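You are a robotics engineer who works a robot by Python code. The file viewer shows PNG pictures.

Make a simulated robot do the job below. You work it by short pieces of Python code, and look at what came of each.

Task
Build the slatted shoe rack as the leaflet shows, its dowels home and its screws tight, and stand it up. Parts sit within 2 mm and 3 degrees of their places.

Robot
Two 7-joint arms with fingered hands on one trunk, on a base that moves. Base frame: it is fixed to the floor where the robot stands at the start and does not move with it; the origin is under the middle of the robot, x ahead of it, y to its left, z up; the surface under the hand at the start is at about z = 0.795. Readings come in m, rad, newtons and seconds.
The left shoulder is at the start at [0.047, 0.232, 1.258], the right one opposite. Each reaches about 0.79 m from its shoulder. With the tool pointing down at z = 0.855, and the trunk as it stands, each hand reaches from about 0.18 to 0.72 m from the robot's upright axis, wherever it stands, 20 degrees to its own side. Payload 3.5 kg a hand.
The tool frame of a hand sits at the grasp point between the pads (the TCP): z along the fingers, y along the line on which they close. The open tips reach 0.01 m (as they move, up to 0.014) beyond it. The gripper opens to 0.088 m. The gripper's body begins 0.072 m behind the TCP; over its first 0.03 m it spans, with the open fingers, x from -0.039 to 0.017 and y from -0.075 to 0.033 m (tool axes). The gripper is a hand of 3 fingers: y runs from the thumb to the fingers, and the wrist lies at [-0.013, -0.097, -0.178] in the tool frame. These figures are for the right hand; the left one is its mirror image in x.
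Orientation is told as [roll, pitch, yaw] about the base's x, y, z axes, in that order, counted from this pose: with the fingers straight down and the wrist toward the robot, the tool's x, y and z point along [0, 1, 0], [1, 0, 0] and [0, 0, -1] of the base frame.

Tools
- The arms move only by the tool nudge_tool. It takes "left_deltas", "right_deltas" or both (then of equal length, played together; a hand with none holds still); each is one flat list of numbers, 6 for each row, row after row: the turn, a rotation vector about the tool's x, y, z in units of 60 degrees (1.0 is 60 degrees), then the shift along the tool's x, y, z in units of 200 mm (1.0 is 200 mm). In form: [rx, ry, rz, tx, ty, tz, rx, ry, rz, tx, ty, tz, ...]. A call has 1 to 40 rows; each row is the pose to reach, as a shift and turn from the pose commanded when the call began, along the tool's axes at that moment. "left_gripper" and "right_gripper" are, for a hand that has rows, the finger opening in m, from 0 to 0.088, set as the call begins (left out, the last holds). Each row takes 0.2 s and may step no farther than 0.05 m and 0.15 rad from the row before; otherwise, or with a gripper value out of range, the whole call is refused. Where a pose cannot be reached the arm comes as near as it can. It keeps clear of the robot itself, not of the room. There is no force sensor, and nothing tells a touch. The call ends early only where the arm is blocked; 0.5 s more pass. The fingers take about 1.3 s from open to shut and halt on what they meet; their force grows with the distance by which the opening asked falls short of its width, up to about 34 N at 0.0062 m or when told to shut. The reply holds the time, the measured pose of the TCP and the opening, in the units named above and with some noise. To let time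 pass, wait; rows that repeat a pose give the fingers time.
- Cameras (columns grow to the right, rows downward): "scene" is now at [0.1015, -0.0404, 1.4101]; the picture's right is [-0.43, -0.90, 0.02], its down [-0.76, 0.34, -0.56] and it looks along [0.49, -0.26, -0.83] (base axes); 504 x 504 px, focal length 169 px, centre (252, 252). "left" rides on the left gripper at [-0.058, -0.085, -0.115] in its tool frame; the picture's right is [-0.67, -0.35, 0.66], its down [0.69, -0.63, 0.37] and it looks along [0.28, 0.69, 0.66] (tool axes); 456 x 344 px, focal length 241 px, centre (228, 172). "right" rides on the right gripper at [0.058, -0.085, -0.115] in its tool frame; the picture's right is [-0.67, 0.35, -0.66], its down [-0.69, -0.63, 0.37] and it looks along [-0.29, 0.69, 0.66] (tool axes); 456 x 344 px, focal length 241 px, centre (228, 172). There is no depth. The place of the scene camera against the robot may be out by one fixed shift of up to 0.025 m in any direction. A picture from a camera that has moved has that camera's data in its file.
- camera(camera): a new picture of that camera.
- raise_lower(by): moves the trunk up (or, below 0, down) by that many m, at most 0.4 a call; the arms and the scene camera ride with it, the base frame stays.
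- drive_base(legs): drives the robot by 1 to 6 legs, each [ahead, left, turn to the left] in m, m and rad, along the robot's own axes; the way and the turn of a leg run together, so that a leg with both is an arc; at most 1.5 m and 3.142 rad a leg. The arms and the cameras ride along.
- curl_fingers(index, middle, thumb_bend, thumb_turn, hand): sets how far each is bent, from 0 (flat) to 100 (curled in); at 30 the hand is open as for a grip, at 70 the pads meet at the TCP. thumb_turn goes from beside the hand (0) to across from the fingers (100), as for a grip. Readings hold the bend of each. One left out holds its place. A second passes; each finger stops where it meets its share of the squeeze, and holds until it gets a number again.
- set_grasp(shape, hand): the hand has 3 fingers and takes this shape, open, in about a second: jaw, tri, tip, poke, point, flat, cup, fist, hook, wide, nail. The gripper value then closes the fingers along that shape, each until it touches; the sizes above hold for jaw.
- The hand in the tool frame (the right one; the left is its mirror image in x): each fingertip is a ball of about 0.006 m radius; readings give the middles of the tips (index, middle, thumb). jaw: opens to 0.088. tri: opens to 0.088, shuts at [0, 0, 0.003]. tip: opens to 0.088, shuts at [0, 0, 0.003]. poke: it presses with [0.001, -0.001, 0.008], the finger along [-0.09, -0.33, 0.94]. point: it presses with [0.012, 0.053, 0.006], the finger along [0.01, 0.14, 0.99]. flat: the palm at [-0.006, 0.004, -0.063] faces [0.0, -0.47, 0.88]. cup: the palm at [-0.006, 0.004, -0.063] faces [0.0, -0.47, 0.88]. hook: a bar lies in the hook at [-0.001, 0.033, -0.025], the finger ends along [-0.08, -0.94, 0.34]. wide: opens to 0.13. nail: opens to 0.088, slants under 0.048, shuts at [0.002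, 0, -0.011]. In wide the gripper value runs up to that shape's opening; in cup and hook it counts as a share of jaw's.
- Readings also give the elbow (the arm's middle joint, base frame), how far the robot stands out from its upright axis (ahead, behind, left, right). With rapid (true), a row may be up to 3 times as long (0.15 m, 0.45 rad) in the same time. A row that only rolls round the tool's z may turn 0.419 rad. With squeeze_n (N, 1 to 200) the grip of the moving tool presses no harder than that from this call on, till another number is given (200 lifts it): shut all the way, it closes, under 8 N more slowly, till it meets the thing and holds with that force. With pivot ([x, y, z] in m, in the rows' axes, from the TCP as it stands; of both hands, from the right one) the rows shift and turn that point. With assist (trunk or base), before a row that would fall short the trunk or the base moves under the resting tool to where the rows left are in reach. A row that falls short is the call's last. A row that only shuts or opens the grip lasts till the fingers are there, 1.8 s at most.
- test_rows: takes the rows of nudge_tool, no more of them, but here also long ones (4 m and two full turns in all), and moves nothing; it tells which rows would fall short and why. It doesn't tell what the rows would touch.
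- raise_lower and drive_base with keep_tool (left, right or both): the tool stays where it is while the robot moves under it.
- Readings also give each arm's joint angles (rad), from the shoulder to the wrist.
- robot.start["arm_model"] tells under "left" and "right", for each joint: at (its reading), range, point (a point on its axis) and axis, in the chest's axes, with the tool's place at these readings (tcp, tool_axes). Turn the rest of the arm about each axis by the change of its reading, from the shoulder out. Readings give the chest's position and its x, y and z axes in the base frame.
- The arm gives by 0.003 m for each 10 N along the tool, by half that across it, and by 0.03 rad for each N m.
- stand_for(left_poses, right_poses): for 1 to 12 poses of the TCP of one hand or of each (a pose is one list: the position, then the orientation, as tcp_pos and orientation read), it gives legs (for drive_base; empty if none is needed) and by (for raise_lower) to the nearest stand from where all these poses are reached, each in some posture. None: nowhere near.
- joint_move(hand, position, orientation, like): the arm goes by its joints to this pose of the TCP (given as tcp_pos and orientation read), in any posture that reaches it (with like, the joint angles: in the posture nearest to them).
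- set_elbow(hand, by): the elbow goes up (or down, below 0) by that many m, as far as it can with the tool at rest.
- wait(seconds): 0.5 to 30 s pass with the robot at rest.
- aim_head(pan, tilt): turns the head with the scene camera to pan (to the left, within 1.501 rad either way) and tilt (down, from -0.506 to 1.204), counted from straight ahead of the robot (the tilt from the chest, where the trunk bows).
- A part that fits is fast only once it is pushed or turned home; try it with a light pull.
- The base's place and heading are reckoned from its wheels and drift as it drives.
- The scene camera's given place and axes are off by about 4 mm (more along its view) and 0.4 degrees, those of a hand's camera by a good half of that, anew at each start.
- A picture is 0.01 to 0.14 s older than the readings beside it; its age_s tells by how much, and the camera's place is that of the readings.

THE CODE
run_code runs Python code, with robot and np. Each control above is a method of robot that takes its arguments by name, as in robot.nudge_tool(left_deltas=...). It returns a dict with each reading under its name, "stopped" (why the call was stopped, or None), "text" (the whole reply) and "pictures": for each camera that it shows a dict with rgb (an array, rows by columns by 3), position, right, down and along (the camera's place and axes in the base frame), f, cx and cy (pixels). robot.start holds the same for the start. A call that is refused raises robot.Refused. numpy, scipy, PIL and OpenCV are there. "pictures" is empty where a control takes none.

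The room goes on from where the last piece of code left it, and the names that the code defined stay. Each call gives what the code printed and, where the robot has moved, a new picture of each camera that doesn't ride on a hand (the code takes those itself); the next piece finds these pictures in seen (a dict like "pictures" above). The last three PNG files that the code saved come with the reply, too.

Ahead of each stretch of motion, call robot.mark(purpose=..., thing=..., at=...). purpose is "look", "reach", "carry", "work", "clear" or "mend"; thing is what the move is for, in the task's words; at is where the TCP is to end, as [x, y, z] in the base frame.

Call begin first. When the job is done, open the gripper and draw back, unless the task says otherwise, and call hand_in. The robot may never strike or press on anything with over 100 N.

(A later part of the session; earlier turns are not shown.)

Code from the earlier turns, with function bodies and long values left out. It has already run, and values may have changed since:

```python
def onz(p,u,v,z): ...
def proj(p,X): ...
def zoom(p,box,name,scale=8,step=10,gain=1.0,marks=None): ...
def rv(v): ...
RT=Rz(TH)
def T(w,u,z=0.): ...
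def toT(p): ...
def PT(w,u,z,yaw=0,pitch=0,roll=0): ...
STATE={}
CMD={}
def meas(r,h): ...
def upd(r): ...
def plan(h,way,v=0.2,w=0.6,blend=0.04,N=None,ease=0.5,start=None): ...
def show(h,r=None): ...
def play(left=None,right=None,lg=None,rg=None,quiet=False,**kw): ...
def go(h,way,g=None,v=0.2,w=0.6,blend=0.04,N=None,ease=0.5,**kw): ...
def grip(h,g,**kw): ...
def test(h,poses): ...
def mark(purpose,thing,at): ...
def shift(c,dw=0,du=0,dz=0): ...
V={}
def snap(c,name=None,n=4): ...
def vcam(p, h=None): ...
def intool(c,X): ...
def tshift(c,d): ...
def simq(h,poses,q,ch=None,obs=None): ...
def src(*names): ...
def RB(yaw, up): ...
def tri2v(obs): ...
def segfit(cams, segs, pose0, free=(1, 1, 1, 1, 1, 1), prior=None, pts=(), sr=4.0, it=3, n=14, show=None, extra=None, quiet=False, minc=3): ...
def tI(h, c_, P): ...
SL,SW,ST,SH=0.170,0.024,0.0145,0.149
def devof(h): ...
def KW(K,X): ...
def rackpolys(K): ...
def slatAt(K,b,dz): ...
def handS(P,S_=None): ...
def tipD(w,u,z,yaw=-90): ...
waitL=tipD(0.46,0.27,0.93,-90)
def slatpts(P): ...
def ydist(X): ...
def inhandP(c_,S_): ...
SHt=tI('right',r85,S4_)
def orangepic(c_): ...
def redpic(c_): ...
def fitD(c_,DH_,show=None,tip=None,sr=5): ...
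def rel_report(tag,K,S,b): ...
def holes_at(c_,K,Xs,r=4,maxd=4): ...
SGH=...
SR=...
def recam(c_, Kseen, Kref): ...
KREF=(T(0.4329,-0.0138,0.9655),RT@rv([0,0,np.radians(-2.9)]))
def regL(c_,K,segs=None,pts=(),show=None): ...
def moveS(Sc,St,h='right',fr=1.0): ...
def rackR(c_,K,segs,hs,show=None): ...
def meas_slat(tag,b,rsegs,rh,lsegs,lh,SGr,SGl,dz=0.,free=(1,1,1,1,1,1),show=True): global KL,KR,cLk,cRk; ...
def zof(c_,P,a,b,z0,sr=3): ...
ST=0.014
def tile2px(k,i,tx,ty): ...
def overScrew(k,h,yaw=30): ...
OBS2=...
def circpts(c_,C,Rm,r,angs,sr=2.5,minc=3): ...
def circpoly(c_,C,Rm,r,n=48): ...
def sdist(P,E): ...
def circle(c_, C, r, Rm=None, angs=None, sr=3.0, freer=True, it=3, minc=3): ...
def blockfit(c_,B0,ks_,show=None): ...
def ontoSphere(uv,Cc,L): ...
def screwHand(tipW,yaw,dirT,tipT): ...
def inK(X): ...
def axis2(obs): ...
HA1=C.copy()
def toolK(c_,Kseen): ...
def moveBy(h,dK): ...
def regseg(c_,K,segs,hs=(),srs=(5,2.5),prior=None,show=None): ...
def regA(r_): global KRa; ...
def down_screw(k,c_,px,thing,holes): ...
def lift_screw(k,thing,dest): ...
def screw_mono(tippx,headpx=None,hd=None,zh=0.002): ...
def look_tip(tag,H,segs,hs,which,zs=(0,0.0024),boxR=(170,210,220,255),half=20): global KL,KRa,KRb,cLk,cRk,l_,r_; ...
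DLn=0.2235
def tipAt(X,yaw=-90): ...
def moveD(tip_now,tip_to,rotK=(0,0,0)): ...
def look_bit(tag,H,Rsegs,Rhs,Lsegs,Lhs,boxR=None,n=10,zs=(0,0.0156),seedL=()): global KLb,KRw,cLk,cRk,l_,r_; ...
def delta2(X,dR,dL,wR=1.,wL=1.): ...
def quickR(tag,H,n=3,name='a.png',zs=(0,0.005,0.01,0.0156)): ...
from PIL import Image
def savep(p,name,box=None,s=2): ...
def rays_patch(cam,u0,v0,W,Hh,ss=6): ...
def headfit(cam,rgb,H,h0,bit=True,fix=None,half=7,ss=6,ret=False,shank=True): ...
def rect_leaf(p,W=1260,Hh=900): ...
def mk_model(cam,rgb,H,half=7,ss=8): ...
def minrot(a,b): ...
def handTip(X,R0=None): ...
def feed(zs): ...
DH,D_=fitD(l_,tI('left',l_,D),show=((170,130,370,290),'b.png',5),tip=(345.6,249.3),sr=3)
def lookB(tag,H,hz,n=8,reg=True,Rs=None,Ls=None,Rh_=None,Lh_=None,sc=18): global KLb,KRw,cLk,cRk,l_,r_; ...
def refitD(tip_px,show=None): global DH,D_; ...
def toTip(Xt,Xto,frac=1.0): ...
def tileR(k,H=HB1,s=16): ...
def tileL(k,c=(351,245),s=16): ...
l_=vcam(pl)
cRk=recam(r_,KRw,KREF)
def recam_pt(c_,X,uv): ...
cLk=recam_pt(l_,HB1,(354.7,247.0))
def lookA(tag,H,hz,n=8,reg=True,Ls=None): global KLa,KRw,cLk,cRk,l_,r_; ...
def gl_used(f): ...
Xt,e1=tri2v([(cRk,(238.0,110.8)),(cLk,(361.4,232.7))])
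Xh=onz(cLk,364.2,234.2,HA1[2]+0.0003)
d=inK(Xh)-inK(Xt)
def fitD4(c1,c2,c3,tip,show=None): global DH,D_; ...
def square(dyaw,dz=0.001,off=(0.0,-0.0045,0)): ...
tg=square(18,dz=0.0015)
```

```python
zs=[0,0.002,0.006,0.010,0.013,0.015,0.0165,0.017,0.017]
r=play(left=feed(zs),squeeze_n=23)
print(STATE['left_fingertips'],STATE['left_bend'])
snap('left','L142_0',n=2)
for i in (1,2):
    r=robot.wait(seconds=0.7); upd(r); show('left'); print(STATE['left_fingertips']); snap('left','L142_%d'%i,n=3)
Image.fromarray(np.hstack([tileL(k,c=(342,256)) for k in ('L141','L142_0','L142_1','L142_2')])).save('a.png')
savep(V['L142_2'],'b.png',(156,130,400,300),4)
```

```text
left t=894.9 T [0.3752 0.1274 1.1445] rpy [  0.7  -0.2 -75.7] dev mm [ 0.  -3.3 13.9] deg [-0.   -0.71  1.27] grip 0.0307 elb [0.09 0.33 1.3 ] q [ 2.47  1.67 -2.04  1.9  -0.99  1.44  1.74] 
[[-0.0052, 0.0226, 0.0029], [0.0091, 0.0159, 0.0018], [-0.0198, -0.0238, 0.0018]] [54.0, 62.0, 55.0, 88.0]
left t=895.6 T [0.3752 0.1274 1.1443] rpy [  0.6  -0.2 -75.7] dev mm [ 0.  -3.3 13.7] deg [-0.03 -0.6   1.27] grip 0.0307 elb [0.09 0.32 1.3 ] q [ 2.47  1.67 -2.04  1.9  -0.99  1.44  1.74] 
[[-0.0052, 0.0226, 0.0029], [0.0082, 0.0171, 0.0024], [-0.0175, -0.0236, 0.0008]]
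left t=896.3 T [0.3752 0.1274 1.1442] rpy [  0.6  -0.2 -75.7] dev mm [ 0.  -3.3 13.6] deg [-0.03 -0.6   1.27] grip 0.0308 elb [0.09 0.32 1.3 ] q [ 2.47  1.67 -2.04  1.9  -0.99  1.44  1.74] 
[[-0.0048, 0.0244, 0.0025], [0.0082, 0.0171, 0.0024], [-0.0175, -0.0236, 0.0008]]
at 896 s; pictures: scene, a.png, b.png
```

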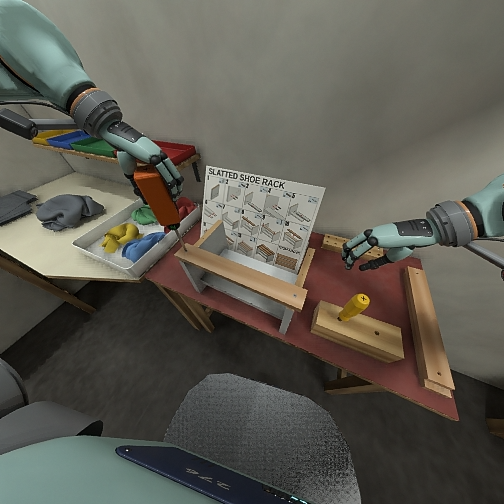

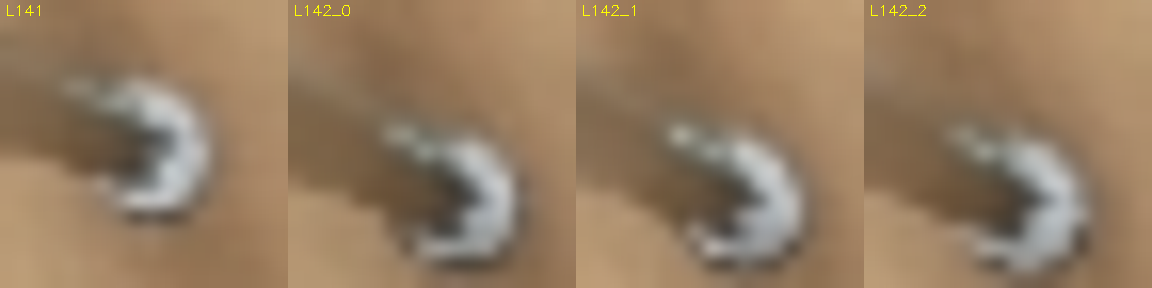

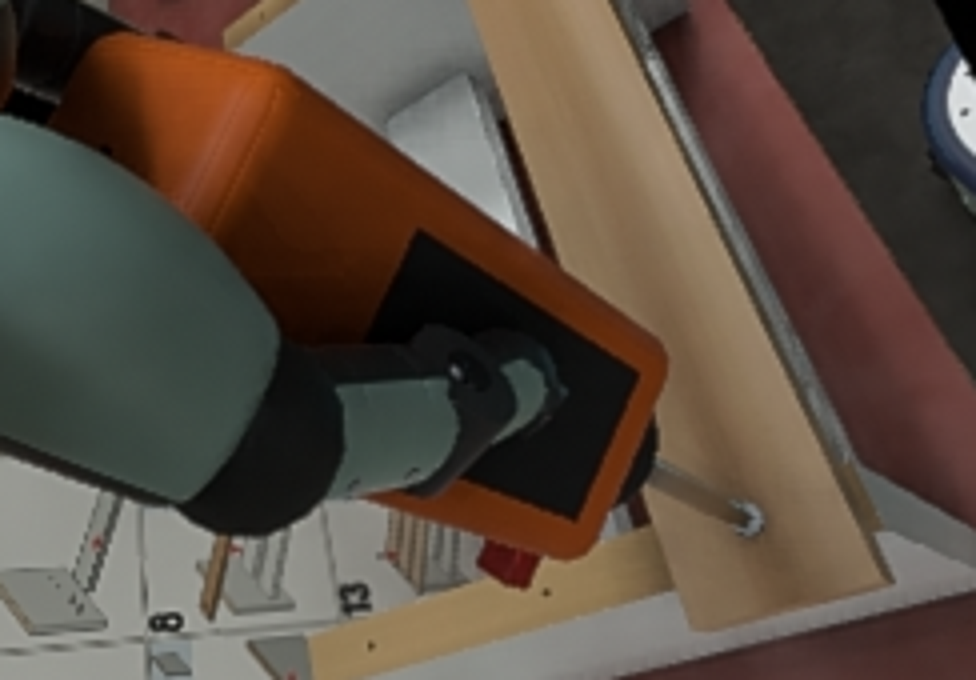

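```python
mark('clear','screw of the near slat at panel A',moveBy('left',[0,0,0.05])[0])
r=play(left=plan('left',[moveBy('left',[0,0,0.014])],N=3,ease=0.))
r=play(left=[CMD['left']]+plan('left',[moveBy('left',[0,0,0.035])],N=4),squeeze_n=8)
print(STATE['left_fingertips'],STATE['left_bend'])
pl=snap('left','L143',n=6); l_=vcam(pl); zoom(l_,(170,130,380,290),'b.png',scale=5,gain=1.6,step=20)
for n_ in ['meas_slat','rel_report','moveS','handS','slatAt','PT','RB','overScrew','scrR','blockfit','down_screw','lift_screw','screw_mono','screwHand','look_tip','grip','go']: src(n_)
print(SL,SW,ST,SH); print('SHt',SHt); print('SGH',SGH); print(toT(waitL[0]))
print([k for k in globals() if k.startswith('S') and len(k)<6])
```

```text
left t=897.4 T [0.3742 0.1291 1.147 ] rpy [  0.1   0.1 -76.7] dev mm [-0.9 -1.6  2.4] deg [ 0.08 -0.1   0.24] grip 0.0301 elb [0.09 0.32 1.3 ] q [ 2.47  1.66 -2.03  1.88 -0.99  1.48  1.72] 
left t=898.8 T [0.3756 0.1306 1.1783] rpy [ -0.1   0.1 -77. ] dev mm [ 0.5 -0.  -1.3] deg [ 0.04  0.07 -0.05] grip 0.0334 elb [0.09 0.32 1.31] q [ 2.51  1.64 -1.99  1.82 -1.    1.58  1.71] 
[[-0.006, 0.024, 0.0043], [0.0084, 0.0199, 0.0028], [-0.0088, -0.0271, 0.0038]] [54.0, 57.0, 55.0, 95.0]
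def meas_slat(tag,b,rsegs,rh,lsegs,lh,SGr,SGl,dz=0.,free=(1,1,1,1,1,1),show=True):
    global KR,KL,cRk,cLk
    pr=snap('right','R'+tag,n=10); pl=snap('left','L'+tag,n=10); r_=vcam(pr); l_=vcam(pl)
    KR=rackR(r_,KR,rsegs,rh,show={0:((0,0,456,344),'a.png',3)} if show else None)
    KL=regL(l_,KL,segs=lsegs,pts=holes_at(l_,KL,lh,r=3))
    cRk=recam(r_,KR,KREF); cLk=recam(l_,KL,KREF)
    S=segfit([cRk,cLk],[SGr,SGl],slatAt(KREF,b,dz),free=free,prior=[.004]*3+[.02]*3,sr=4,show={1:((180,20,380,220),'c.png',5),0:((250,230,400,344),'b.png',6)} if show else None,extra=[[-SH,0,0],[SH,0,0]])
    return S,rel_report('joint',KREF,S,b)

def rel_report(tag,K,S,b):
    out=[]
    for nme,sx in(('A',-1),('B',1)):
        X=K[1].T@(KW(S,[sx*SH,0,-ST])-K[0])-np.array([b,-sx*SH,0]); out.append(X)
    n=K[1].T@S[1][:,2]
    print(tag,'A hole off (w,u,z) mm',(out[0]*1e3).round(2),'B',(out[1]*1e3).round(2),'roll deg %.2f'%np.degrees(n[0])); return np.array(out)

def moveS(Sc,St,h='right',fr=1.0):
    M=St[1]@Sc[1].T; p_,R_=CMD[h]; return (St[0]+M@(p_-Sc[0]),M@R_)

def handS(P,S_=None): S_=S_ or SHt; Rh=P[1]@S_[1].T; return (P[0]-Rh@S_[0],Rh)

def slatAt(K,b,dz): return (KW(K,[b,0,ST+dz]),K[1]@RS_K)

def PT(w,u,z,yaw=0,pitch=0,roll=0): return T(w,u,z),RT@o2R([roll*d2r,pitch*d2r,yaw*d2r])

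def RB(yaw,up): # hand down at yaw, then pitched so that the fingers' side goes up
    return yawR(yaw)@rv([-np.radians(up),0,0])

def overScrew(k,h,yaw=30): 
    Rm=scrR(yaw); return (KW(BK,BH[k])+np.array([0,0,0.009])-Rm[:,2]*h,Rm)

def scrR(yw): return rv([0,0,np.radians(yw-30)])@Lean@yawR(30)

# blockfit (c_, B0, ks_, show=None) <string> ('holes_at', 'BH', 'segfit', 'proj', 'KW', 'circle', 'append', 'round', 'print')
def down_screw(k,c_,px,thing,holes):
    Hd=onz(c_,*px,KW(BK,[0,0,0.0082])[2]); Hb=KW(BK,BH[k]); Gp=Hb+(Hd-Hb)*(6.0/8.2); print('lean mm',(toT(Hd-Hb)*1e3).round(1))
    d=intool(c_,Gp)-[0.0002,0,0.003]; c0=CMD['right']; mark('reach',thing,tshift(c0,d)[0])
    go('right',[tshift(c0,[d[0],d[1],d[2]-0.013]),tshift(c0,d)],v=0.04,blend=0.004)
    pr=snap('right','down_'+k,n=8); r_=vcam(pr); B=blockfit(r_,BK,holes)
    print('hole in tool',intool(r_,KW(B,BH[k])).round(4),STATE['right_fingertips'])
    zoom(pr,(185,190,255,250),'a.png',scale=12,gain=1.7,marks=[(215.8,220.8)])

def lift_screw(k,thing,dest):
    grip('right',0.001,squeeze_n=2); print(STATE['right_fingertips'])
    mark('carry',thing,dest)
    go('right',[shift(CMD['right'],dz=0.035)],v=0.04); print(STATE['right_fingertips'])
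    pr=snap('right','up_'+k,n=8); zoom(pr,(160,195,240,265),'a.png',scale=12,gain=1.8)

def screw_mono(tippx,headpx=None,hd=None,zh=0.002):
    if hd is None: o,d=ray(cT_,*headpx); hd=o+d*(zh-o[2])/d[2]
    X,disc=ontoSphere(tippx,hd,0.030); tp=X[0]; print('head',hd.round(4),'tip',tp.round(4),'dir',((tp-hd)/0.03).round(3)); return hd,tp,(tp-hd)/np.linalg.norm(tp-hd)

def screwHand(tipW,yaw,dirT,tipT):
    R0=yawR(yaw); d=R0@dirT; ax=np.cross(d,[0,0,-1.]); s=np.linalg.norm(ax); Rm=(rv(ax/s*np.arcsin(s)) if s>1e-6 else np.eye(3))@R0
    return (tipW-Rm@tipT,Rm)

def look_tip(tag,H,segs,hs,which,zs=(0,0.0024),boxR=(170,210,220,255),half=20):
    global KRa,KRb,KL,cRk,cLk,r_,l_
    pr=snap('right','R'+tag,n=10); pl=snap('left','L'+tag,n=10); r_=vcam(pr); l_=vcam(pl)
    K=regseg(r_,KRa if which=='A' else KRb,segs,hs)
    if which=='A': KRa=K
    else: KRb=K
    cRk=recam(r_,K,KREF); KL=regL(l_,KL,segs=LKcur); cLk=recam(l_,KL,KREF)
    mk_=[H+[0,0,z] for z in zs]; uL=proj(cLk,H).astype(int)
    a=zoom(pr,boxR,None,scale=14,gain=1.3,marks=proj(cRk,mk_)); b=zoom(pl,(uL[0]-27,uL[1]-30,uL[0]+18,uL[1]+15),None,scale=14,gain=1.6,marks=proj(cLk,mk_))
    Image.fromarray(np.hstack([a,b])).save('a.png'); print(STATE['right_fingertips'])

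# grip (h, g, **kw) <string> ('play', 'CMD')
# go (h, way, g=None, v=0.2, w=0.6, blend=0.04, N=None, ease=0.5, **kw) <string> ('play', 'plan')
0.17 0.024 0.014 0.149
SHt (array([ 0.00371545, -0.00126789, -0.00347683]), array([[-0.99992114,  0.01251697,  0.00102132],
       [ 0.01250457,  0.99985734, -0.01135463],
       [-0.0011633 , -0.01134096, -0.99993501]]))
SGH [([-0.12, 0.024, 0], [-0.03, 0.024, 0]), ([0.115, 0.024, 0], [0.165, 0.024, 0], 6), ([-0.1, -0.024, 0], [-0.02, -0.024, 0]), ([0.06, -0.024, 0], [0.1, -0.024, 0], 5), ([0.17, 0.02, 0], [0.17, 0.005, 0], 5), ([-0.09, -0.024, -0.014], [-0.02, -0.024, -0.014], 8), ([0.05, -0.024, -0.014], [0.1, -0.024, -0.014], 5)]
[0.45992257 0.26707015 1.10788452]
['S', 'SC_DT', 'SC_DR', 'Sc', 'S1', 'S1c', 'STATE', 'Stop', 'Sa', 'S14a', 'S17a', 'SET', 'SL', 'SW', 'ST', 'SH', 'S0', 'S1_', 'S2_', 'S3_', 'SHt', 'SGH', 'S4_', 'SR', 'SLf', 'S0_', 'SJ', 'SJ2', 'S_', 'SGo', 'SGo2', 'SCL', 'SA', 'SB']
at 899 s; pictures: scene, b.png
```

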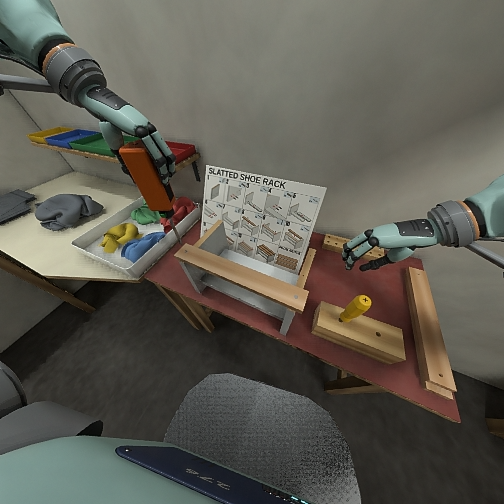

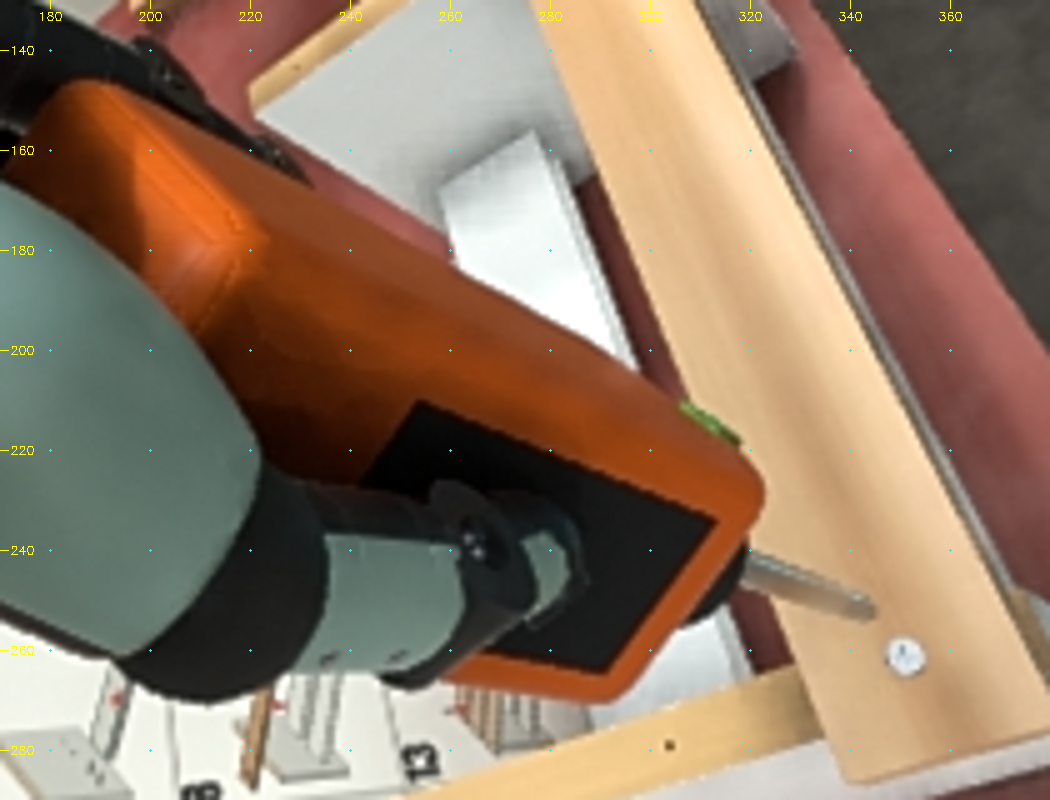

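```python
fitD4((253.6,210),(313.4,234.2),(291.4,264.4),(344.6,252.3))
wl=[PT(0.41,0.225,1.18,-84),PT(0.462,0.268,1.108,-90)]
wr=[PT(0.485,-0.32,1.04,97,-8) if False else (T(0.485,-0.32,1.04),RB(97,8)),PT(0.529,-0.49,0.95,90),PT(0.529,-0.516,0.8705,90)]
rr_=plan('right',wr,v=0.18); rl_=plan('left',wl,N=len(rr_))
print(len(rr_)); test('right',rr_); test('left',rl_)
print(simq('right',rr_,np.array(STATE['right_joint angles']),obs=OBS2))
mark('reach','middle slat',wr[-1][0])
r=play(left=rl_,right=rr_,rg=0.072)
pr=snap('right','R144',n=6); r_=vcam(pr); savep(pr,'a.png',s=3)
pl=snap('left','L144',n=4); l_=vcam(pl); savep(pl,'b.png'); print(STATE['left_fingertips'])
```

```text
fit T [0.3746 0.1339 1.2295] d mm [-0.1  0.1  0.1] deg [-0.02 -0.01  0.01] sd [0.32 0.43 0.61 0.16 0.14 0.26] | 0:4 0.01/0.00 0:6 -0.00/0.08 0:10 0.02/0.17 1:10 0.25/0.83 | pts [[-0.2, 0.4]]
top in tool [-0.0003 -0.0034 -0.0512] axis in tool [-0.023 -0.002  1.   ] twist 13.6 axis T [0.024 0.003 1.   ] tip T [0.3693 0.1332 1.0061] px [344.4 252.7]
13
every row is in reach
right fingertips at the last pose, as now bent (base frame): [[0.352, -0.63, 0.868], [0.367, -0.634, 0.869], [0.352, -0.659, 0.871]]
every row is in reach
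left fingertips at the last pose, as now bent (base frame): [[0.508, 0.101, 1.103], [0.522, 0.1, 1.105], [0.52, 0.15, 1.104]]
(array([ 0.73475181,  1.50963221, -0.82522463,  1.49025746,  2.64269363,
       -1.36164394, -1.09632279]), {'e': 0.0, 'm': 0.168, 'yellow': 0.05, 'A': 0.363, 'B': 0.101, 'leaf': 0.214, 'body': 0.235}, array([ 0.27, -0.67,  1.13]))
left t=901.9 T [0.4626 0.2671 1.1075] rpy [  0.3  -0.2 -90. ] dev mm [ 0.6 -0.9 -0.5] deg [-0.17 -0.29  0.03] grip 0.0334 elb [0.19 0.29 1.28] q [ 2.13  1.34 -2.1   1.07 -1.03  2.    0.75] 
right t=901.9 T [ 0.5302 -0.5137  0.8728] rpy [ 0.1  0.  90.4] dev mm [1.2 2.3 2.3] deg [-0.    0.06  0.4 ] grip 0.0727 elb [ 0.27 -0.68  1.13] q [ 0.75  1.52 -0.84  1.51  2.65 -1.35 -1.09] 
[[-0.006, 0.024, 0.0043], [0.0084, 0.0199, 0.0028], [-0.0085, -0.0274, 0.0025]]
at 902 s; pictures: scene, a.png, b.png
```

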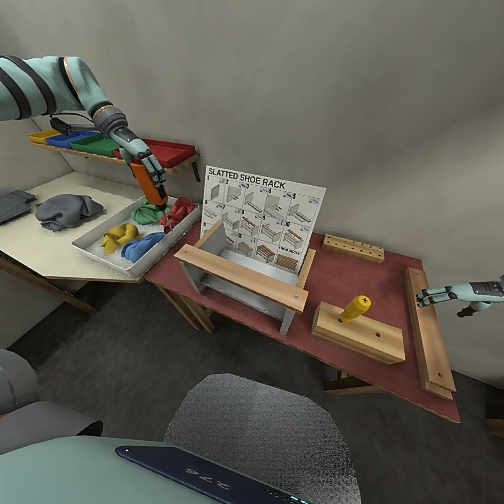

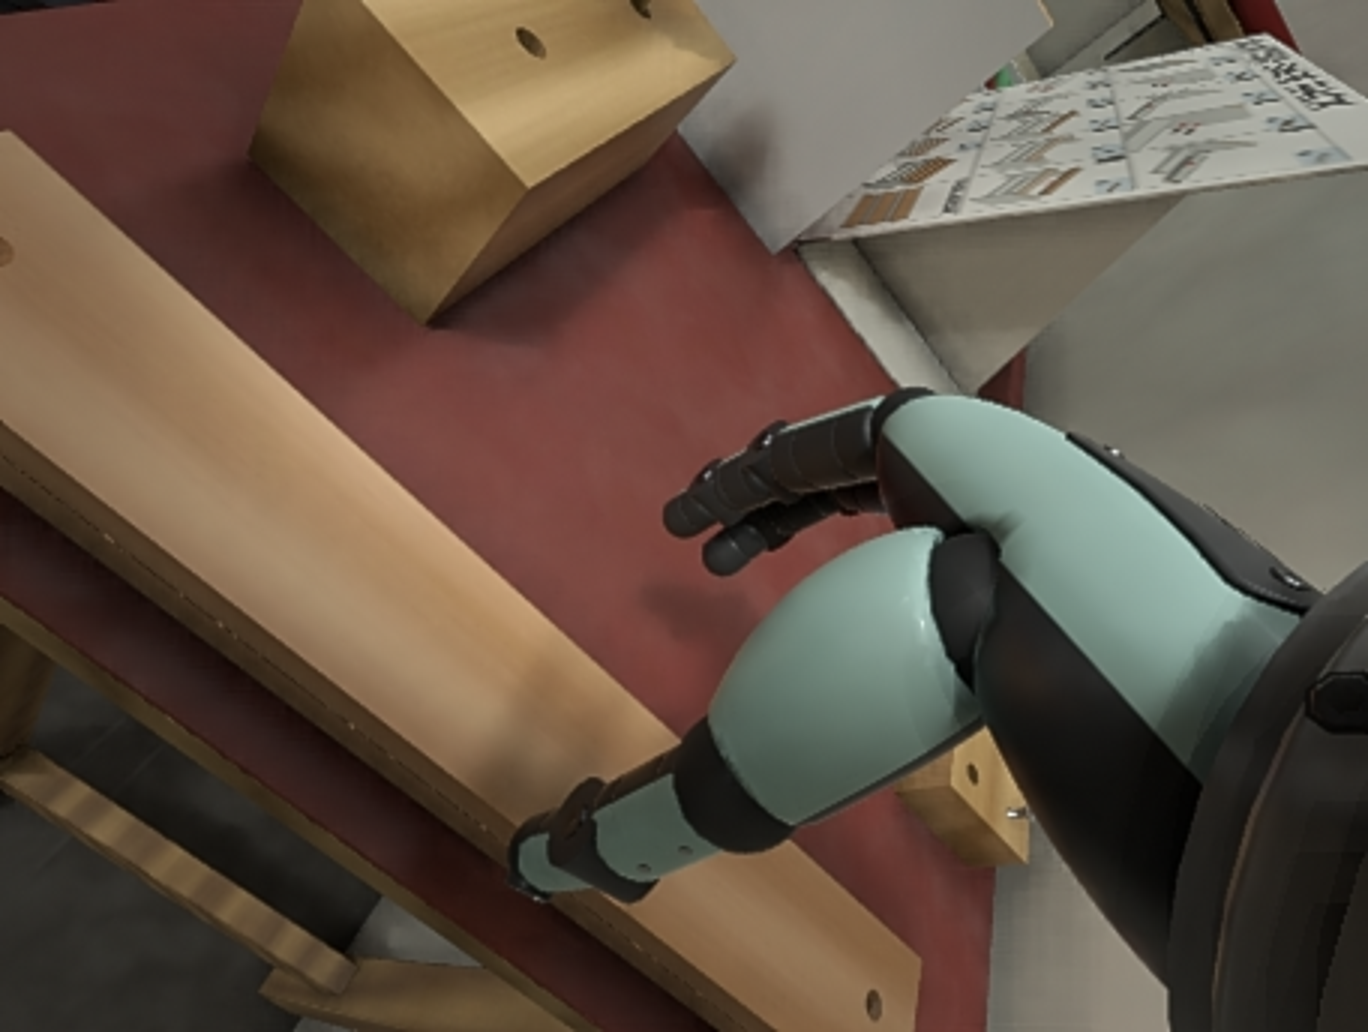

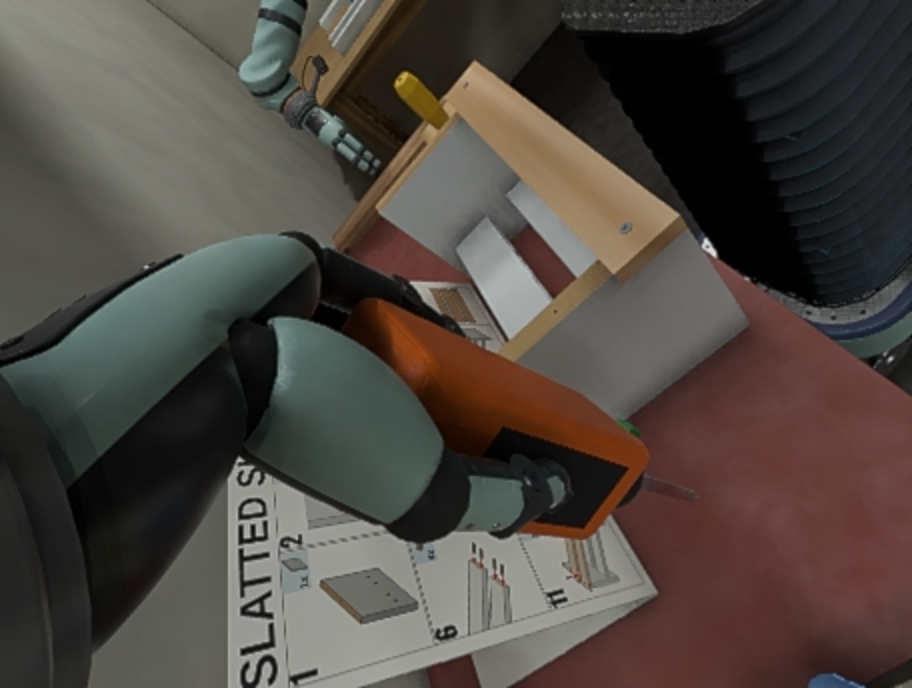

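```python
Sg=(T(0.529,-0.516,0.8235),RT.copy())
SGt=[([-0.16,0.024,0],[-0.02,0.024,0]),([0.11,0.024,0],[0.165,0.024,0],6),([-0.11,-0.024,0],[-0.01,-0.024,0]),([0.06,-0.024,0],[0.09,-0.024,0],5),([0.17,0.02,0],[0.17,0.005,0],5)]
print(proj(r_,[KW(Sg,[0.149,0,0]),KW(Sg,[0.17,0.024,0]),KW(Sg,[-0.17,0.024,0])]))
P3=[(0,[0.149,0,0],(291.3,334.7),0.5),(0,[0.17,0.024,0],(307,321.5),0.5),(0,[-0.17,0.024,0],(3,43.5),0.5)]
Sg=segfit([r_],[[]],Sg,pts=P3,prior=[.01,.01,.0015,.003,.003,.05],it=1)
Sg=segfit([r_],[SGt],Sg,pts=P3,prior=[.004,.004,.0015,.003,.003,.02],sr=4,show={0:((0,0,456,344),'a.png',3)})
print('slat axis T',toT(Sg[1][:,0]).round(4),'centre in tool',intool(r_,Sg[0]).round(4))
zoom(l_,(300,102,326,126),'b.png',scale=24,gain=1.4)
```

```text
[[2.90435530e+02 3.33745266e+02]
 [3.06565945e+02 3.18625950e+02]
 [1.01646017e-01 4.10037109e+01]]
fit T [ 0.5307 -0.5163  0.8232] d mm [ 1.7 -0.3 -0.3] deg [-0.01  0.   -0.18] sd [0.55 0.56 0.37 0.17 0.17 0.2 ] |  | pts [[-0.2, 0.8], [0.2, -1.2], [0.0, -0.0]]
fit T [ 0.5307 -0.5161  0.8234] d mm [0.  0.2 0.2] deg [0.08 0.03 0.06] sd [0.37 0.1  0.21 0.17 0.11 0.06] | 0:14 -0.00/0.05 0:6 -0.02/0.05 0:14 0.00/0.03 0:5 0.09/0.05 0:4 0.00/0.13 | pts [[0.0, 0.4], [0.4, -1.6], [0.1, -0.3]]
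slat axis T [ 1.0e+00 -2.1e-03 -5.0e-04] centre in tool [-0.0006 -0.0024  0.0494]
at 902 s; pictures: a.png, b.png
```

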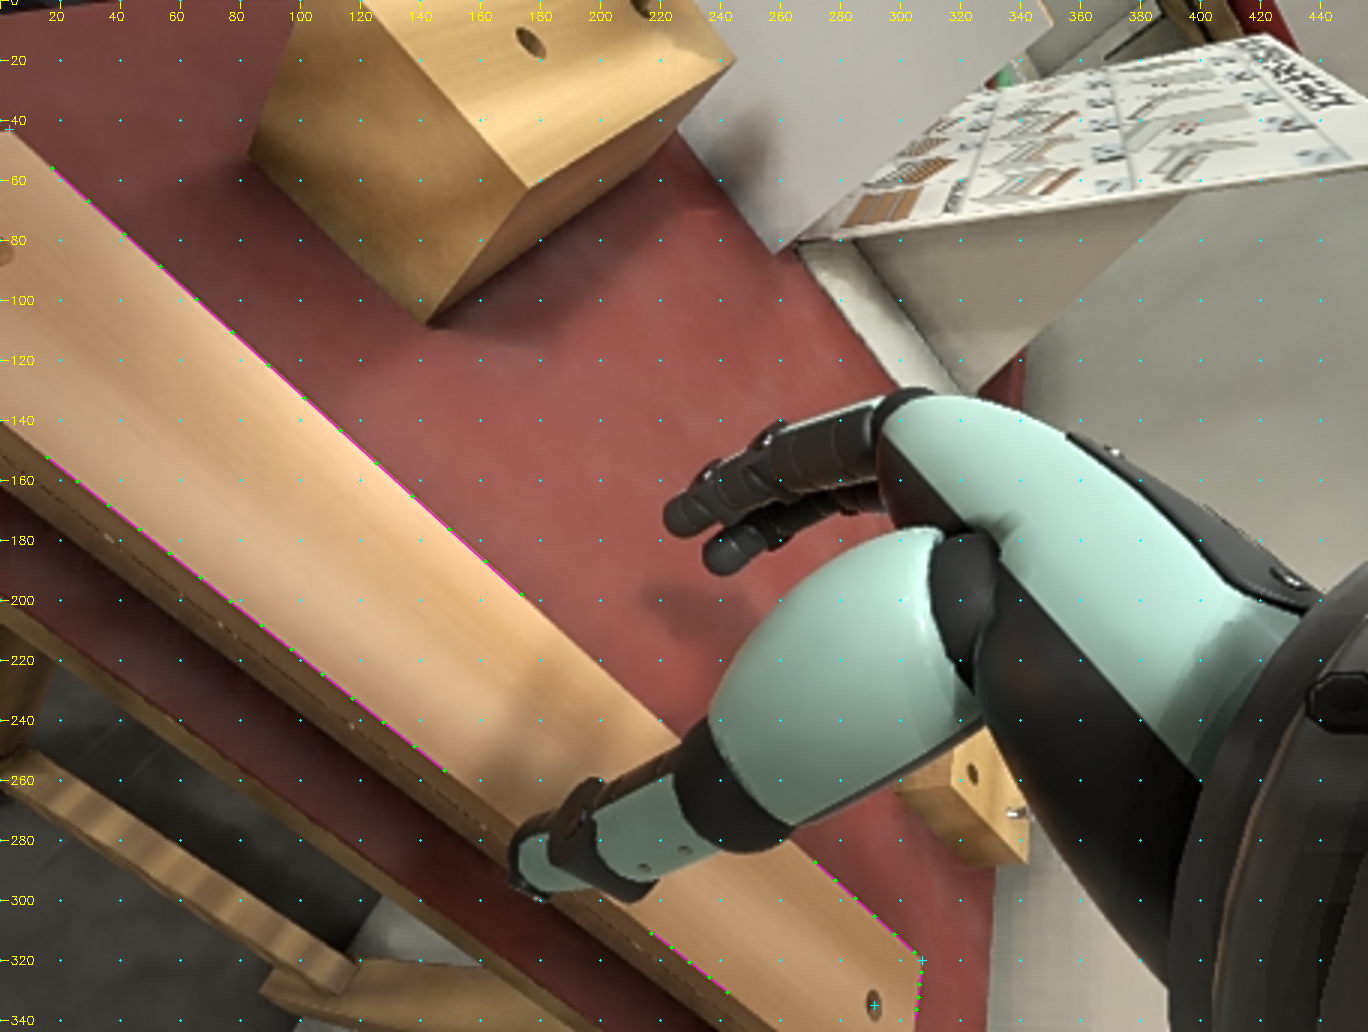

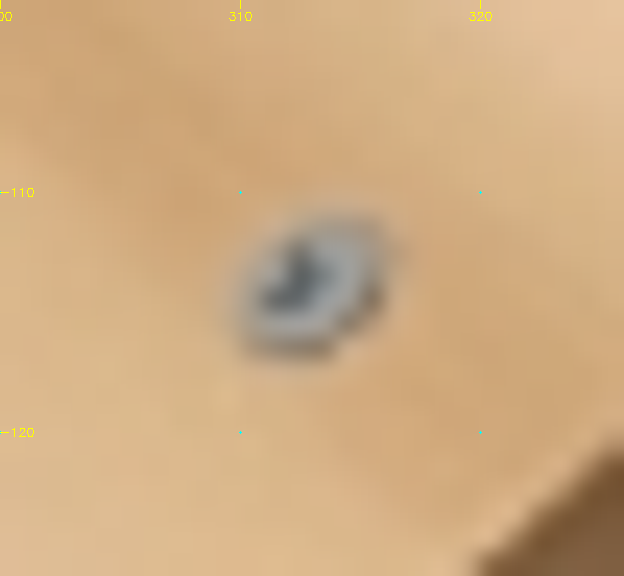

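```python
d=intool(r_,KW(Sg,[0.005,0,0]))-np.array([0,0,-0.0032]); print(d)
c0=CMD['right']; tg=(tshift(c0,d)[0],rv([0,0,np.radians(-0.5)])@c0[1])
mark('reach','middle slat',tg[0])
go('right',[(tshift(c0,[d[0],d[1],0.025])[0],tg[1]),tg],v=0.08,blend=0.01)
grip('right',0.0,squeeze_n=14); print(STATE['right_fingertips'])
mark('carry','middle slat',KW(KREF,[0,0,0.014]))
go('right',[shift(CMD['right'],dz=0.03)],v=0.07); print(STATE['right_fingertips'])
pr=snap('right','R145',n=6); r_=vcam(pr)
S_in=inhandP(r_,SHt)
S_in=segfit([r_],[SGH],S_in,prior=[.003,.002,.002,.03,.02,.02],sr=6,quiet=True)
S_in=segfit([r_],[SGH],S_in,prior=[.003,.002,.002,.03,.02,.02],sr=3,show={0:((0,0,456,344),'a.png',3)})
SH2=tI('right',r_,S_in); print(SH2)
```

```text
[-0.00559628 -0.00241308  0.05256963]
right t=903.3 T [ 0.5354 -0.5158  0.821 ] rpy [ 0.1  0.3 89.8] dev mm [0.8 2.6 3.1] deg [-0.34  0.12  0.32] grip 0.0727 elb [ 0.28 -0.67  1.1 ] q [ 0.71  1.41 -0.86  1.42  2.57 -1.31 -1.16] 
right t=905.0 T [ 0.5354 -0.5159  0.8208] rpy [ 0.1  0.4 89.9] dev mm [0.8 2.5 2.9] deg [-0.4   0.06  0.38] grip 0.0436 elb [ 0.28 -0.67  1.1 ] q [ 0.71  1.41 -0.86  1.42  2.57 -1.31 -1.16] 
[[0.0075, 0.0274, 0.0027], [-0.0069, 0.0269, 0.0032], [-0.0001, -0.0291, 0.0026]]
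right t=906.4 T [ 0.5362 -0.516   0.8509] rpy [-0.1  0.4 89.9] dev mm [1.6 2.4 3. ] deg [-0.4  -0.06  0.38] grip 0.0416 elb [ 0.27 -0.67  1.11] q [ 0.73  1.47 -0.84  1.46  2.6  -1.34 -1.11] 
[[0.0074, 0.0259, 0.0022], [-0.0068, 0.0262, 0.0033], [-0.0005, -0.0292, 0.0026]]
fit T [ 0.5302 -0.5177  0.8537] d mm [-0.3 -0.   0. ] deg [ 0.01 -0.04 -0.03] sd [0.91 0.16 0.25 0.2  0.11 0.08] | 0:14 -0.00/0.06 0:6 -0.00/0.04 0:14 0.01/0.05 0:5 0.01/0.05 0:4 0.00/0.00 0:8 -0.01/0.06 0:3 0.09/0.08 | pts []
(array([ 0.00600158, -0.00172329, -0.00284363]), array([[-9.99778324e-01, -3.44712975e-04,  2.10519352e-02],
       [-4.73573947e-04,  9.99981182e-01, -6.11642006e-03],
       [-2.10494307e-02, -6.12503384e-03, -9.99759674e-01]]))
at 906 s; pictures: scene, a.png
```

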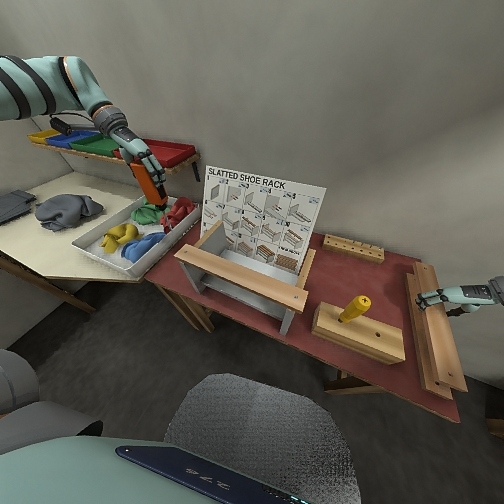

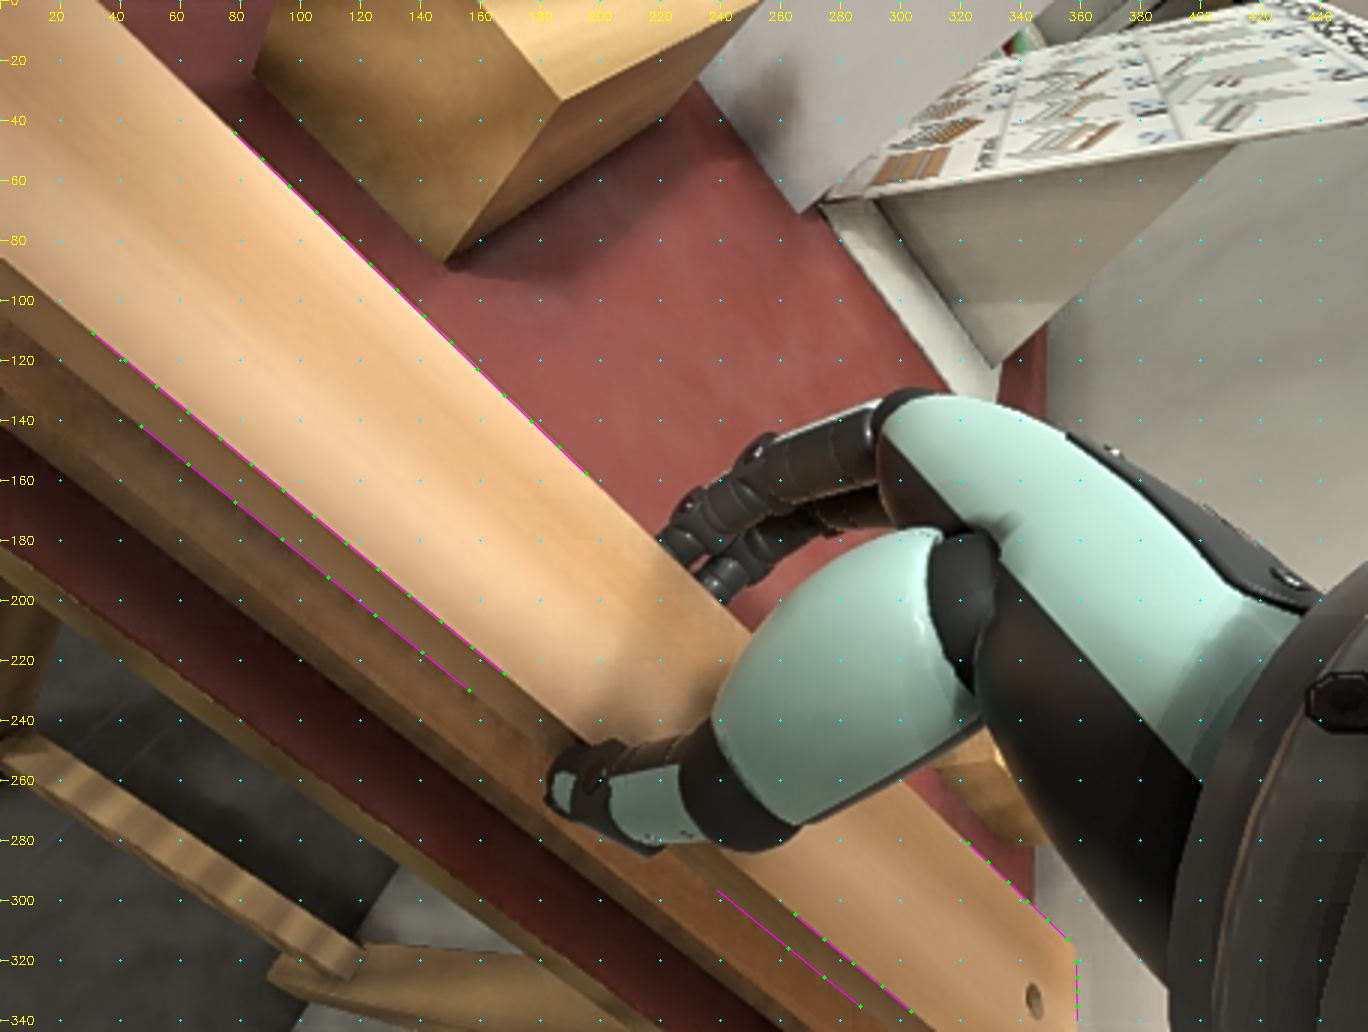

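```python
p_,R_=CMD['right']; CMD['right']=(p_+T(0.0011,0.0025,0.003)-T(0,0,0),rv(RT@np.radians([-0.2,0.0,0.2]))@R_)
SHt=SH2
tg=handS(slatAt(KREF,0,0.028))
way=[PT(0.55,-0.505,0.96,76),PT(0.55,-0.44,1.04,45),PT(0.51,-0.27,1.05,12),PT(0.445,-0.08,1.04,0),tg]
rows=plan('right',way,v=0.17,w=0.5); print(len(rows)); test('right',rows)
print(simq('right',rows,np.array(STATE['right_joint angles']),obs=OBS2))
r=play(right=rows)
pr=snap('right','R146',n=8); r_=vcam(pr); savep(pr,'a.png',s=3)
pl=snap('left','L146',n=8); l_=vcam(pl); savep(pl,'b.png',(170,10,400,230),5); print(STATE['right_fingertips'])
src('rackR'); print(np.round(np.array([np.r_[s[0],s[1]] for s in SR]),4) if isinstance(SR,list) else SR)
for n_ in ['SGo','SGo2','SCL','LK5','LKcur','RBs','RW2','SLf']:
    v_=globals()[n_]
    print(n_, np.round(np.array([np.r_[s[0],s[1]] for s in v_]),4).tolist() if isinstance(v_,list) else type(v_))
```

```text
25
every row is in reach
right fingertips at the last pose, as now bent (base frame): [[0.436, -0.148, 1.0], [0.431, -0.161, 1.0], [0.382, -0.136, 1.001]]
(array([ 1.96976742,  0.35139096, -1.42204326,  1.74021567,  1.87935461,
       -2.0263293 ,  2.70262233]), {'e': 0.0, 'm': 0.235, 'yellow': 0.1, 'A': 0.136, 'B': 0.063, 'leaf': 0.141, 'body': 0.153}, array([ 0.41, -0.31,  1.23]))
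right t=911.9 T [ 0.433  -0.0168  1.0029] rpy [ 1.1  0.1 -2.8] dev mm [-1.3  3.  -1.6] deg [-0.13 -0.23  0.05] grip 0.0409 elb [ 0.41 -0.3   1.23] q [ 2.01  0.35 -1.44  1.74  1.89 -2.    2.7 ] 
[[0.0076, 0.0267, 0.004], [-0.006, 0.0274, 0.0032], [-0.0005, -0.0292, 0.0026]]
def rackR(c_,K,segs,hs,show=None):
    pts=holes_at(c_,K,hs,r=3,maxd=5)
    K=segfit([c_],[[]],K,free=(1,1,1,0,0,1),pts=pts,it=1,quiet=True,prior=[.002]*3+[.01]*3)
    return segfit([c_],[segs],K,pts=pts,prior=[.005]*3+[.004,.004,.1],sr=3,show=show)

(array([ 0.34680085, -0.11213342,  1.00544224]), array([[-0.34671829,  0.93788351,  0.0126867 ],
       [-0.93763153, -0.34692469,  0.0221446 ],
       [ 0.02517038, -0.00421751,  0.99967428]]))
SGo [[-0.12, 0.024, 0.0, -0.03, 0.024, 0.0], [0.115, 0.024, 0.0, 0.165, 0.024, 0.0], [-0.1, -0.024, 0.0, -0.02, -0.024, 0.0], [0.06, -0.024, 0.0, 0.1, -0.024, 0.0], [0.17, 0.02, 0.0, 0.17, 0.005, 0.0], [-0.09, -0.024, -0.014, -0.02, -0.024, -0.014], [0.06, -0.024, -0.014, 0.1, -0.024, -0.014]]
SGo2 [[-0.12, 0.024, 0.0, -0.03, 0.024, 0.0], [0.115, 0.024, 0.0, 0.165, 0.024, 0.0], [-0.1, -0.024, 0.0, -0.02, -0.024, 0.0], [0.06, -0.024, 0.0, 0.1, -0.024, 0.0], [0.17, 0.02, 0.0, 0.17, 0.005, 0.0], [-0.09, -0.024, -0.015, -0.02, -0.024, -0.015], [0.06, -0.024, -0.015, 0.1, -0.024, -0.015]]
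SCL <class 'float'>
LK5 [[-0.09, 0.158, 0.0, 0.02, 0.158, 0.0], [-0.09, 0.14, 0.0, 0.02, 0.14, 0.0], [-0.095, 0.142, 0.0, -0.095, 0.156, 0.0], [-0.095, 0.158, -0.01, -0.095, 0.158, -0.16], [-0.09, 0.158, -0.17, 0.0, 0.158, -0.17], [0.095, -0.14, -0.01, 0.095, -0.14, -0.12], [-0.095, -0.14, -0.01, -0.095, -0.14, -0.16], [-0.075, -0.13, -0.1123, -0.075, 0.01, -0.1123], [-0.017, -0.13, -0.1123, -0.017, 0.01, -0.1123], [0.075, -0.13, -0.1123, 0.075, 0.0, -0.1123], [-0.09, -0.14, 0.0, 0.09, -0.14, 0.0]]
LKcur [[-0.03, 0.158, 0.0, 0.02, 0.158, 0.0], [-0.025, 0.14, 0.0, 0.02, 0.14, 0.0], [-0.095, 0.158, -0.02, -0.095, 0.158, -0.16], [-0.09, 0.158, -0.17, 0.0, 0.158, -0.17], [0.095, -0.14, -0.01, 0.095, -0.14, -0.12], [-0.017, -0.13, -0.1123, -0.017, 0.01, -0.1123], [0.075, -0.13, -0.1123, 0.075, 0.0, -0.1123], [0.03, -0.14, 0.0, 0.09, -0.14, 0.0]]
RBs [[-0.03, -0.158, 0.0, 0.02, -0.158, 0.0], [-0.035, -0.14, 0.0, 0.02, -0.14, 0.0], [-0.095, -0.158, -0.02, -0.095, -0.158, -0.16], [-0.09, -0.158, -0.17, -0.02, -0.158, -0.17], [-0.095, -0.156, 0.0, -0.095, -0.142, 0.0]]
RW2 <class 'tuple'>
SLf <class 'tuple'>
at 912 s; pictures: scene, a.png, b.png
```

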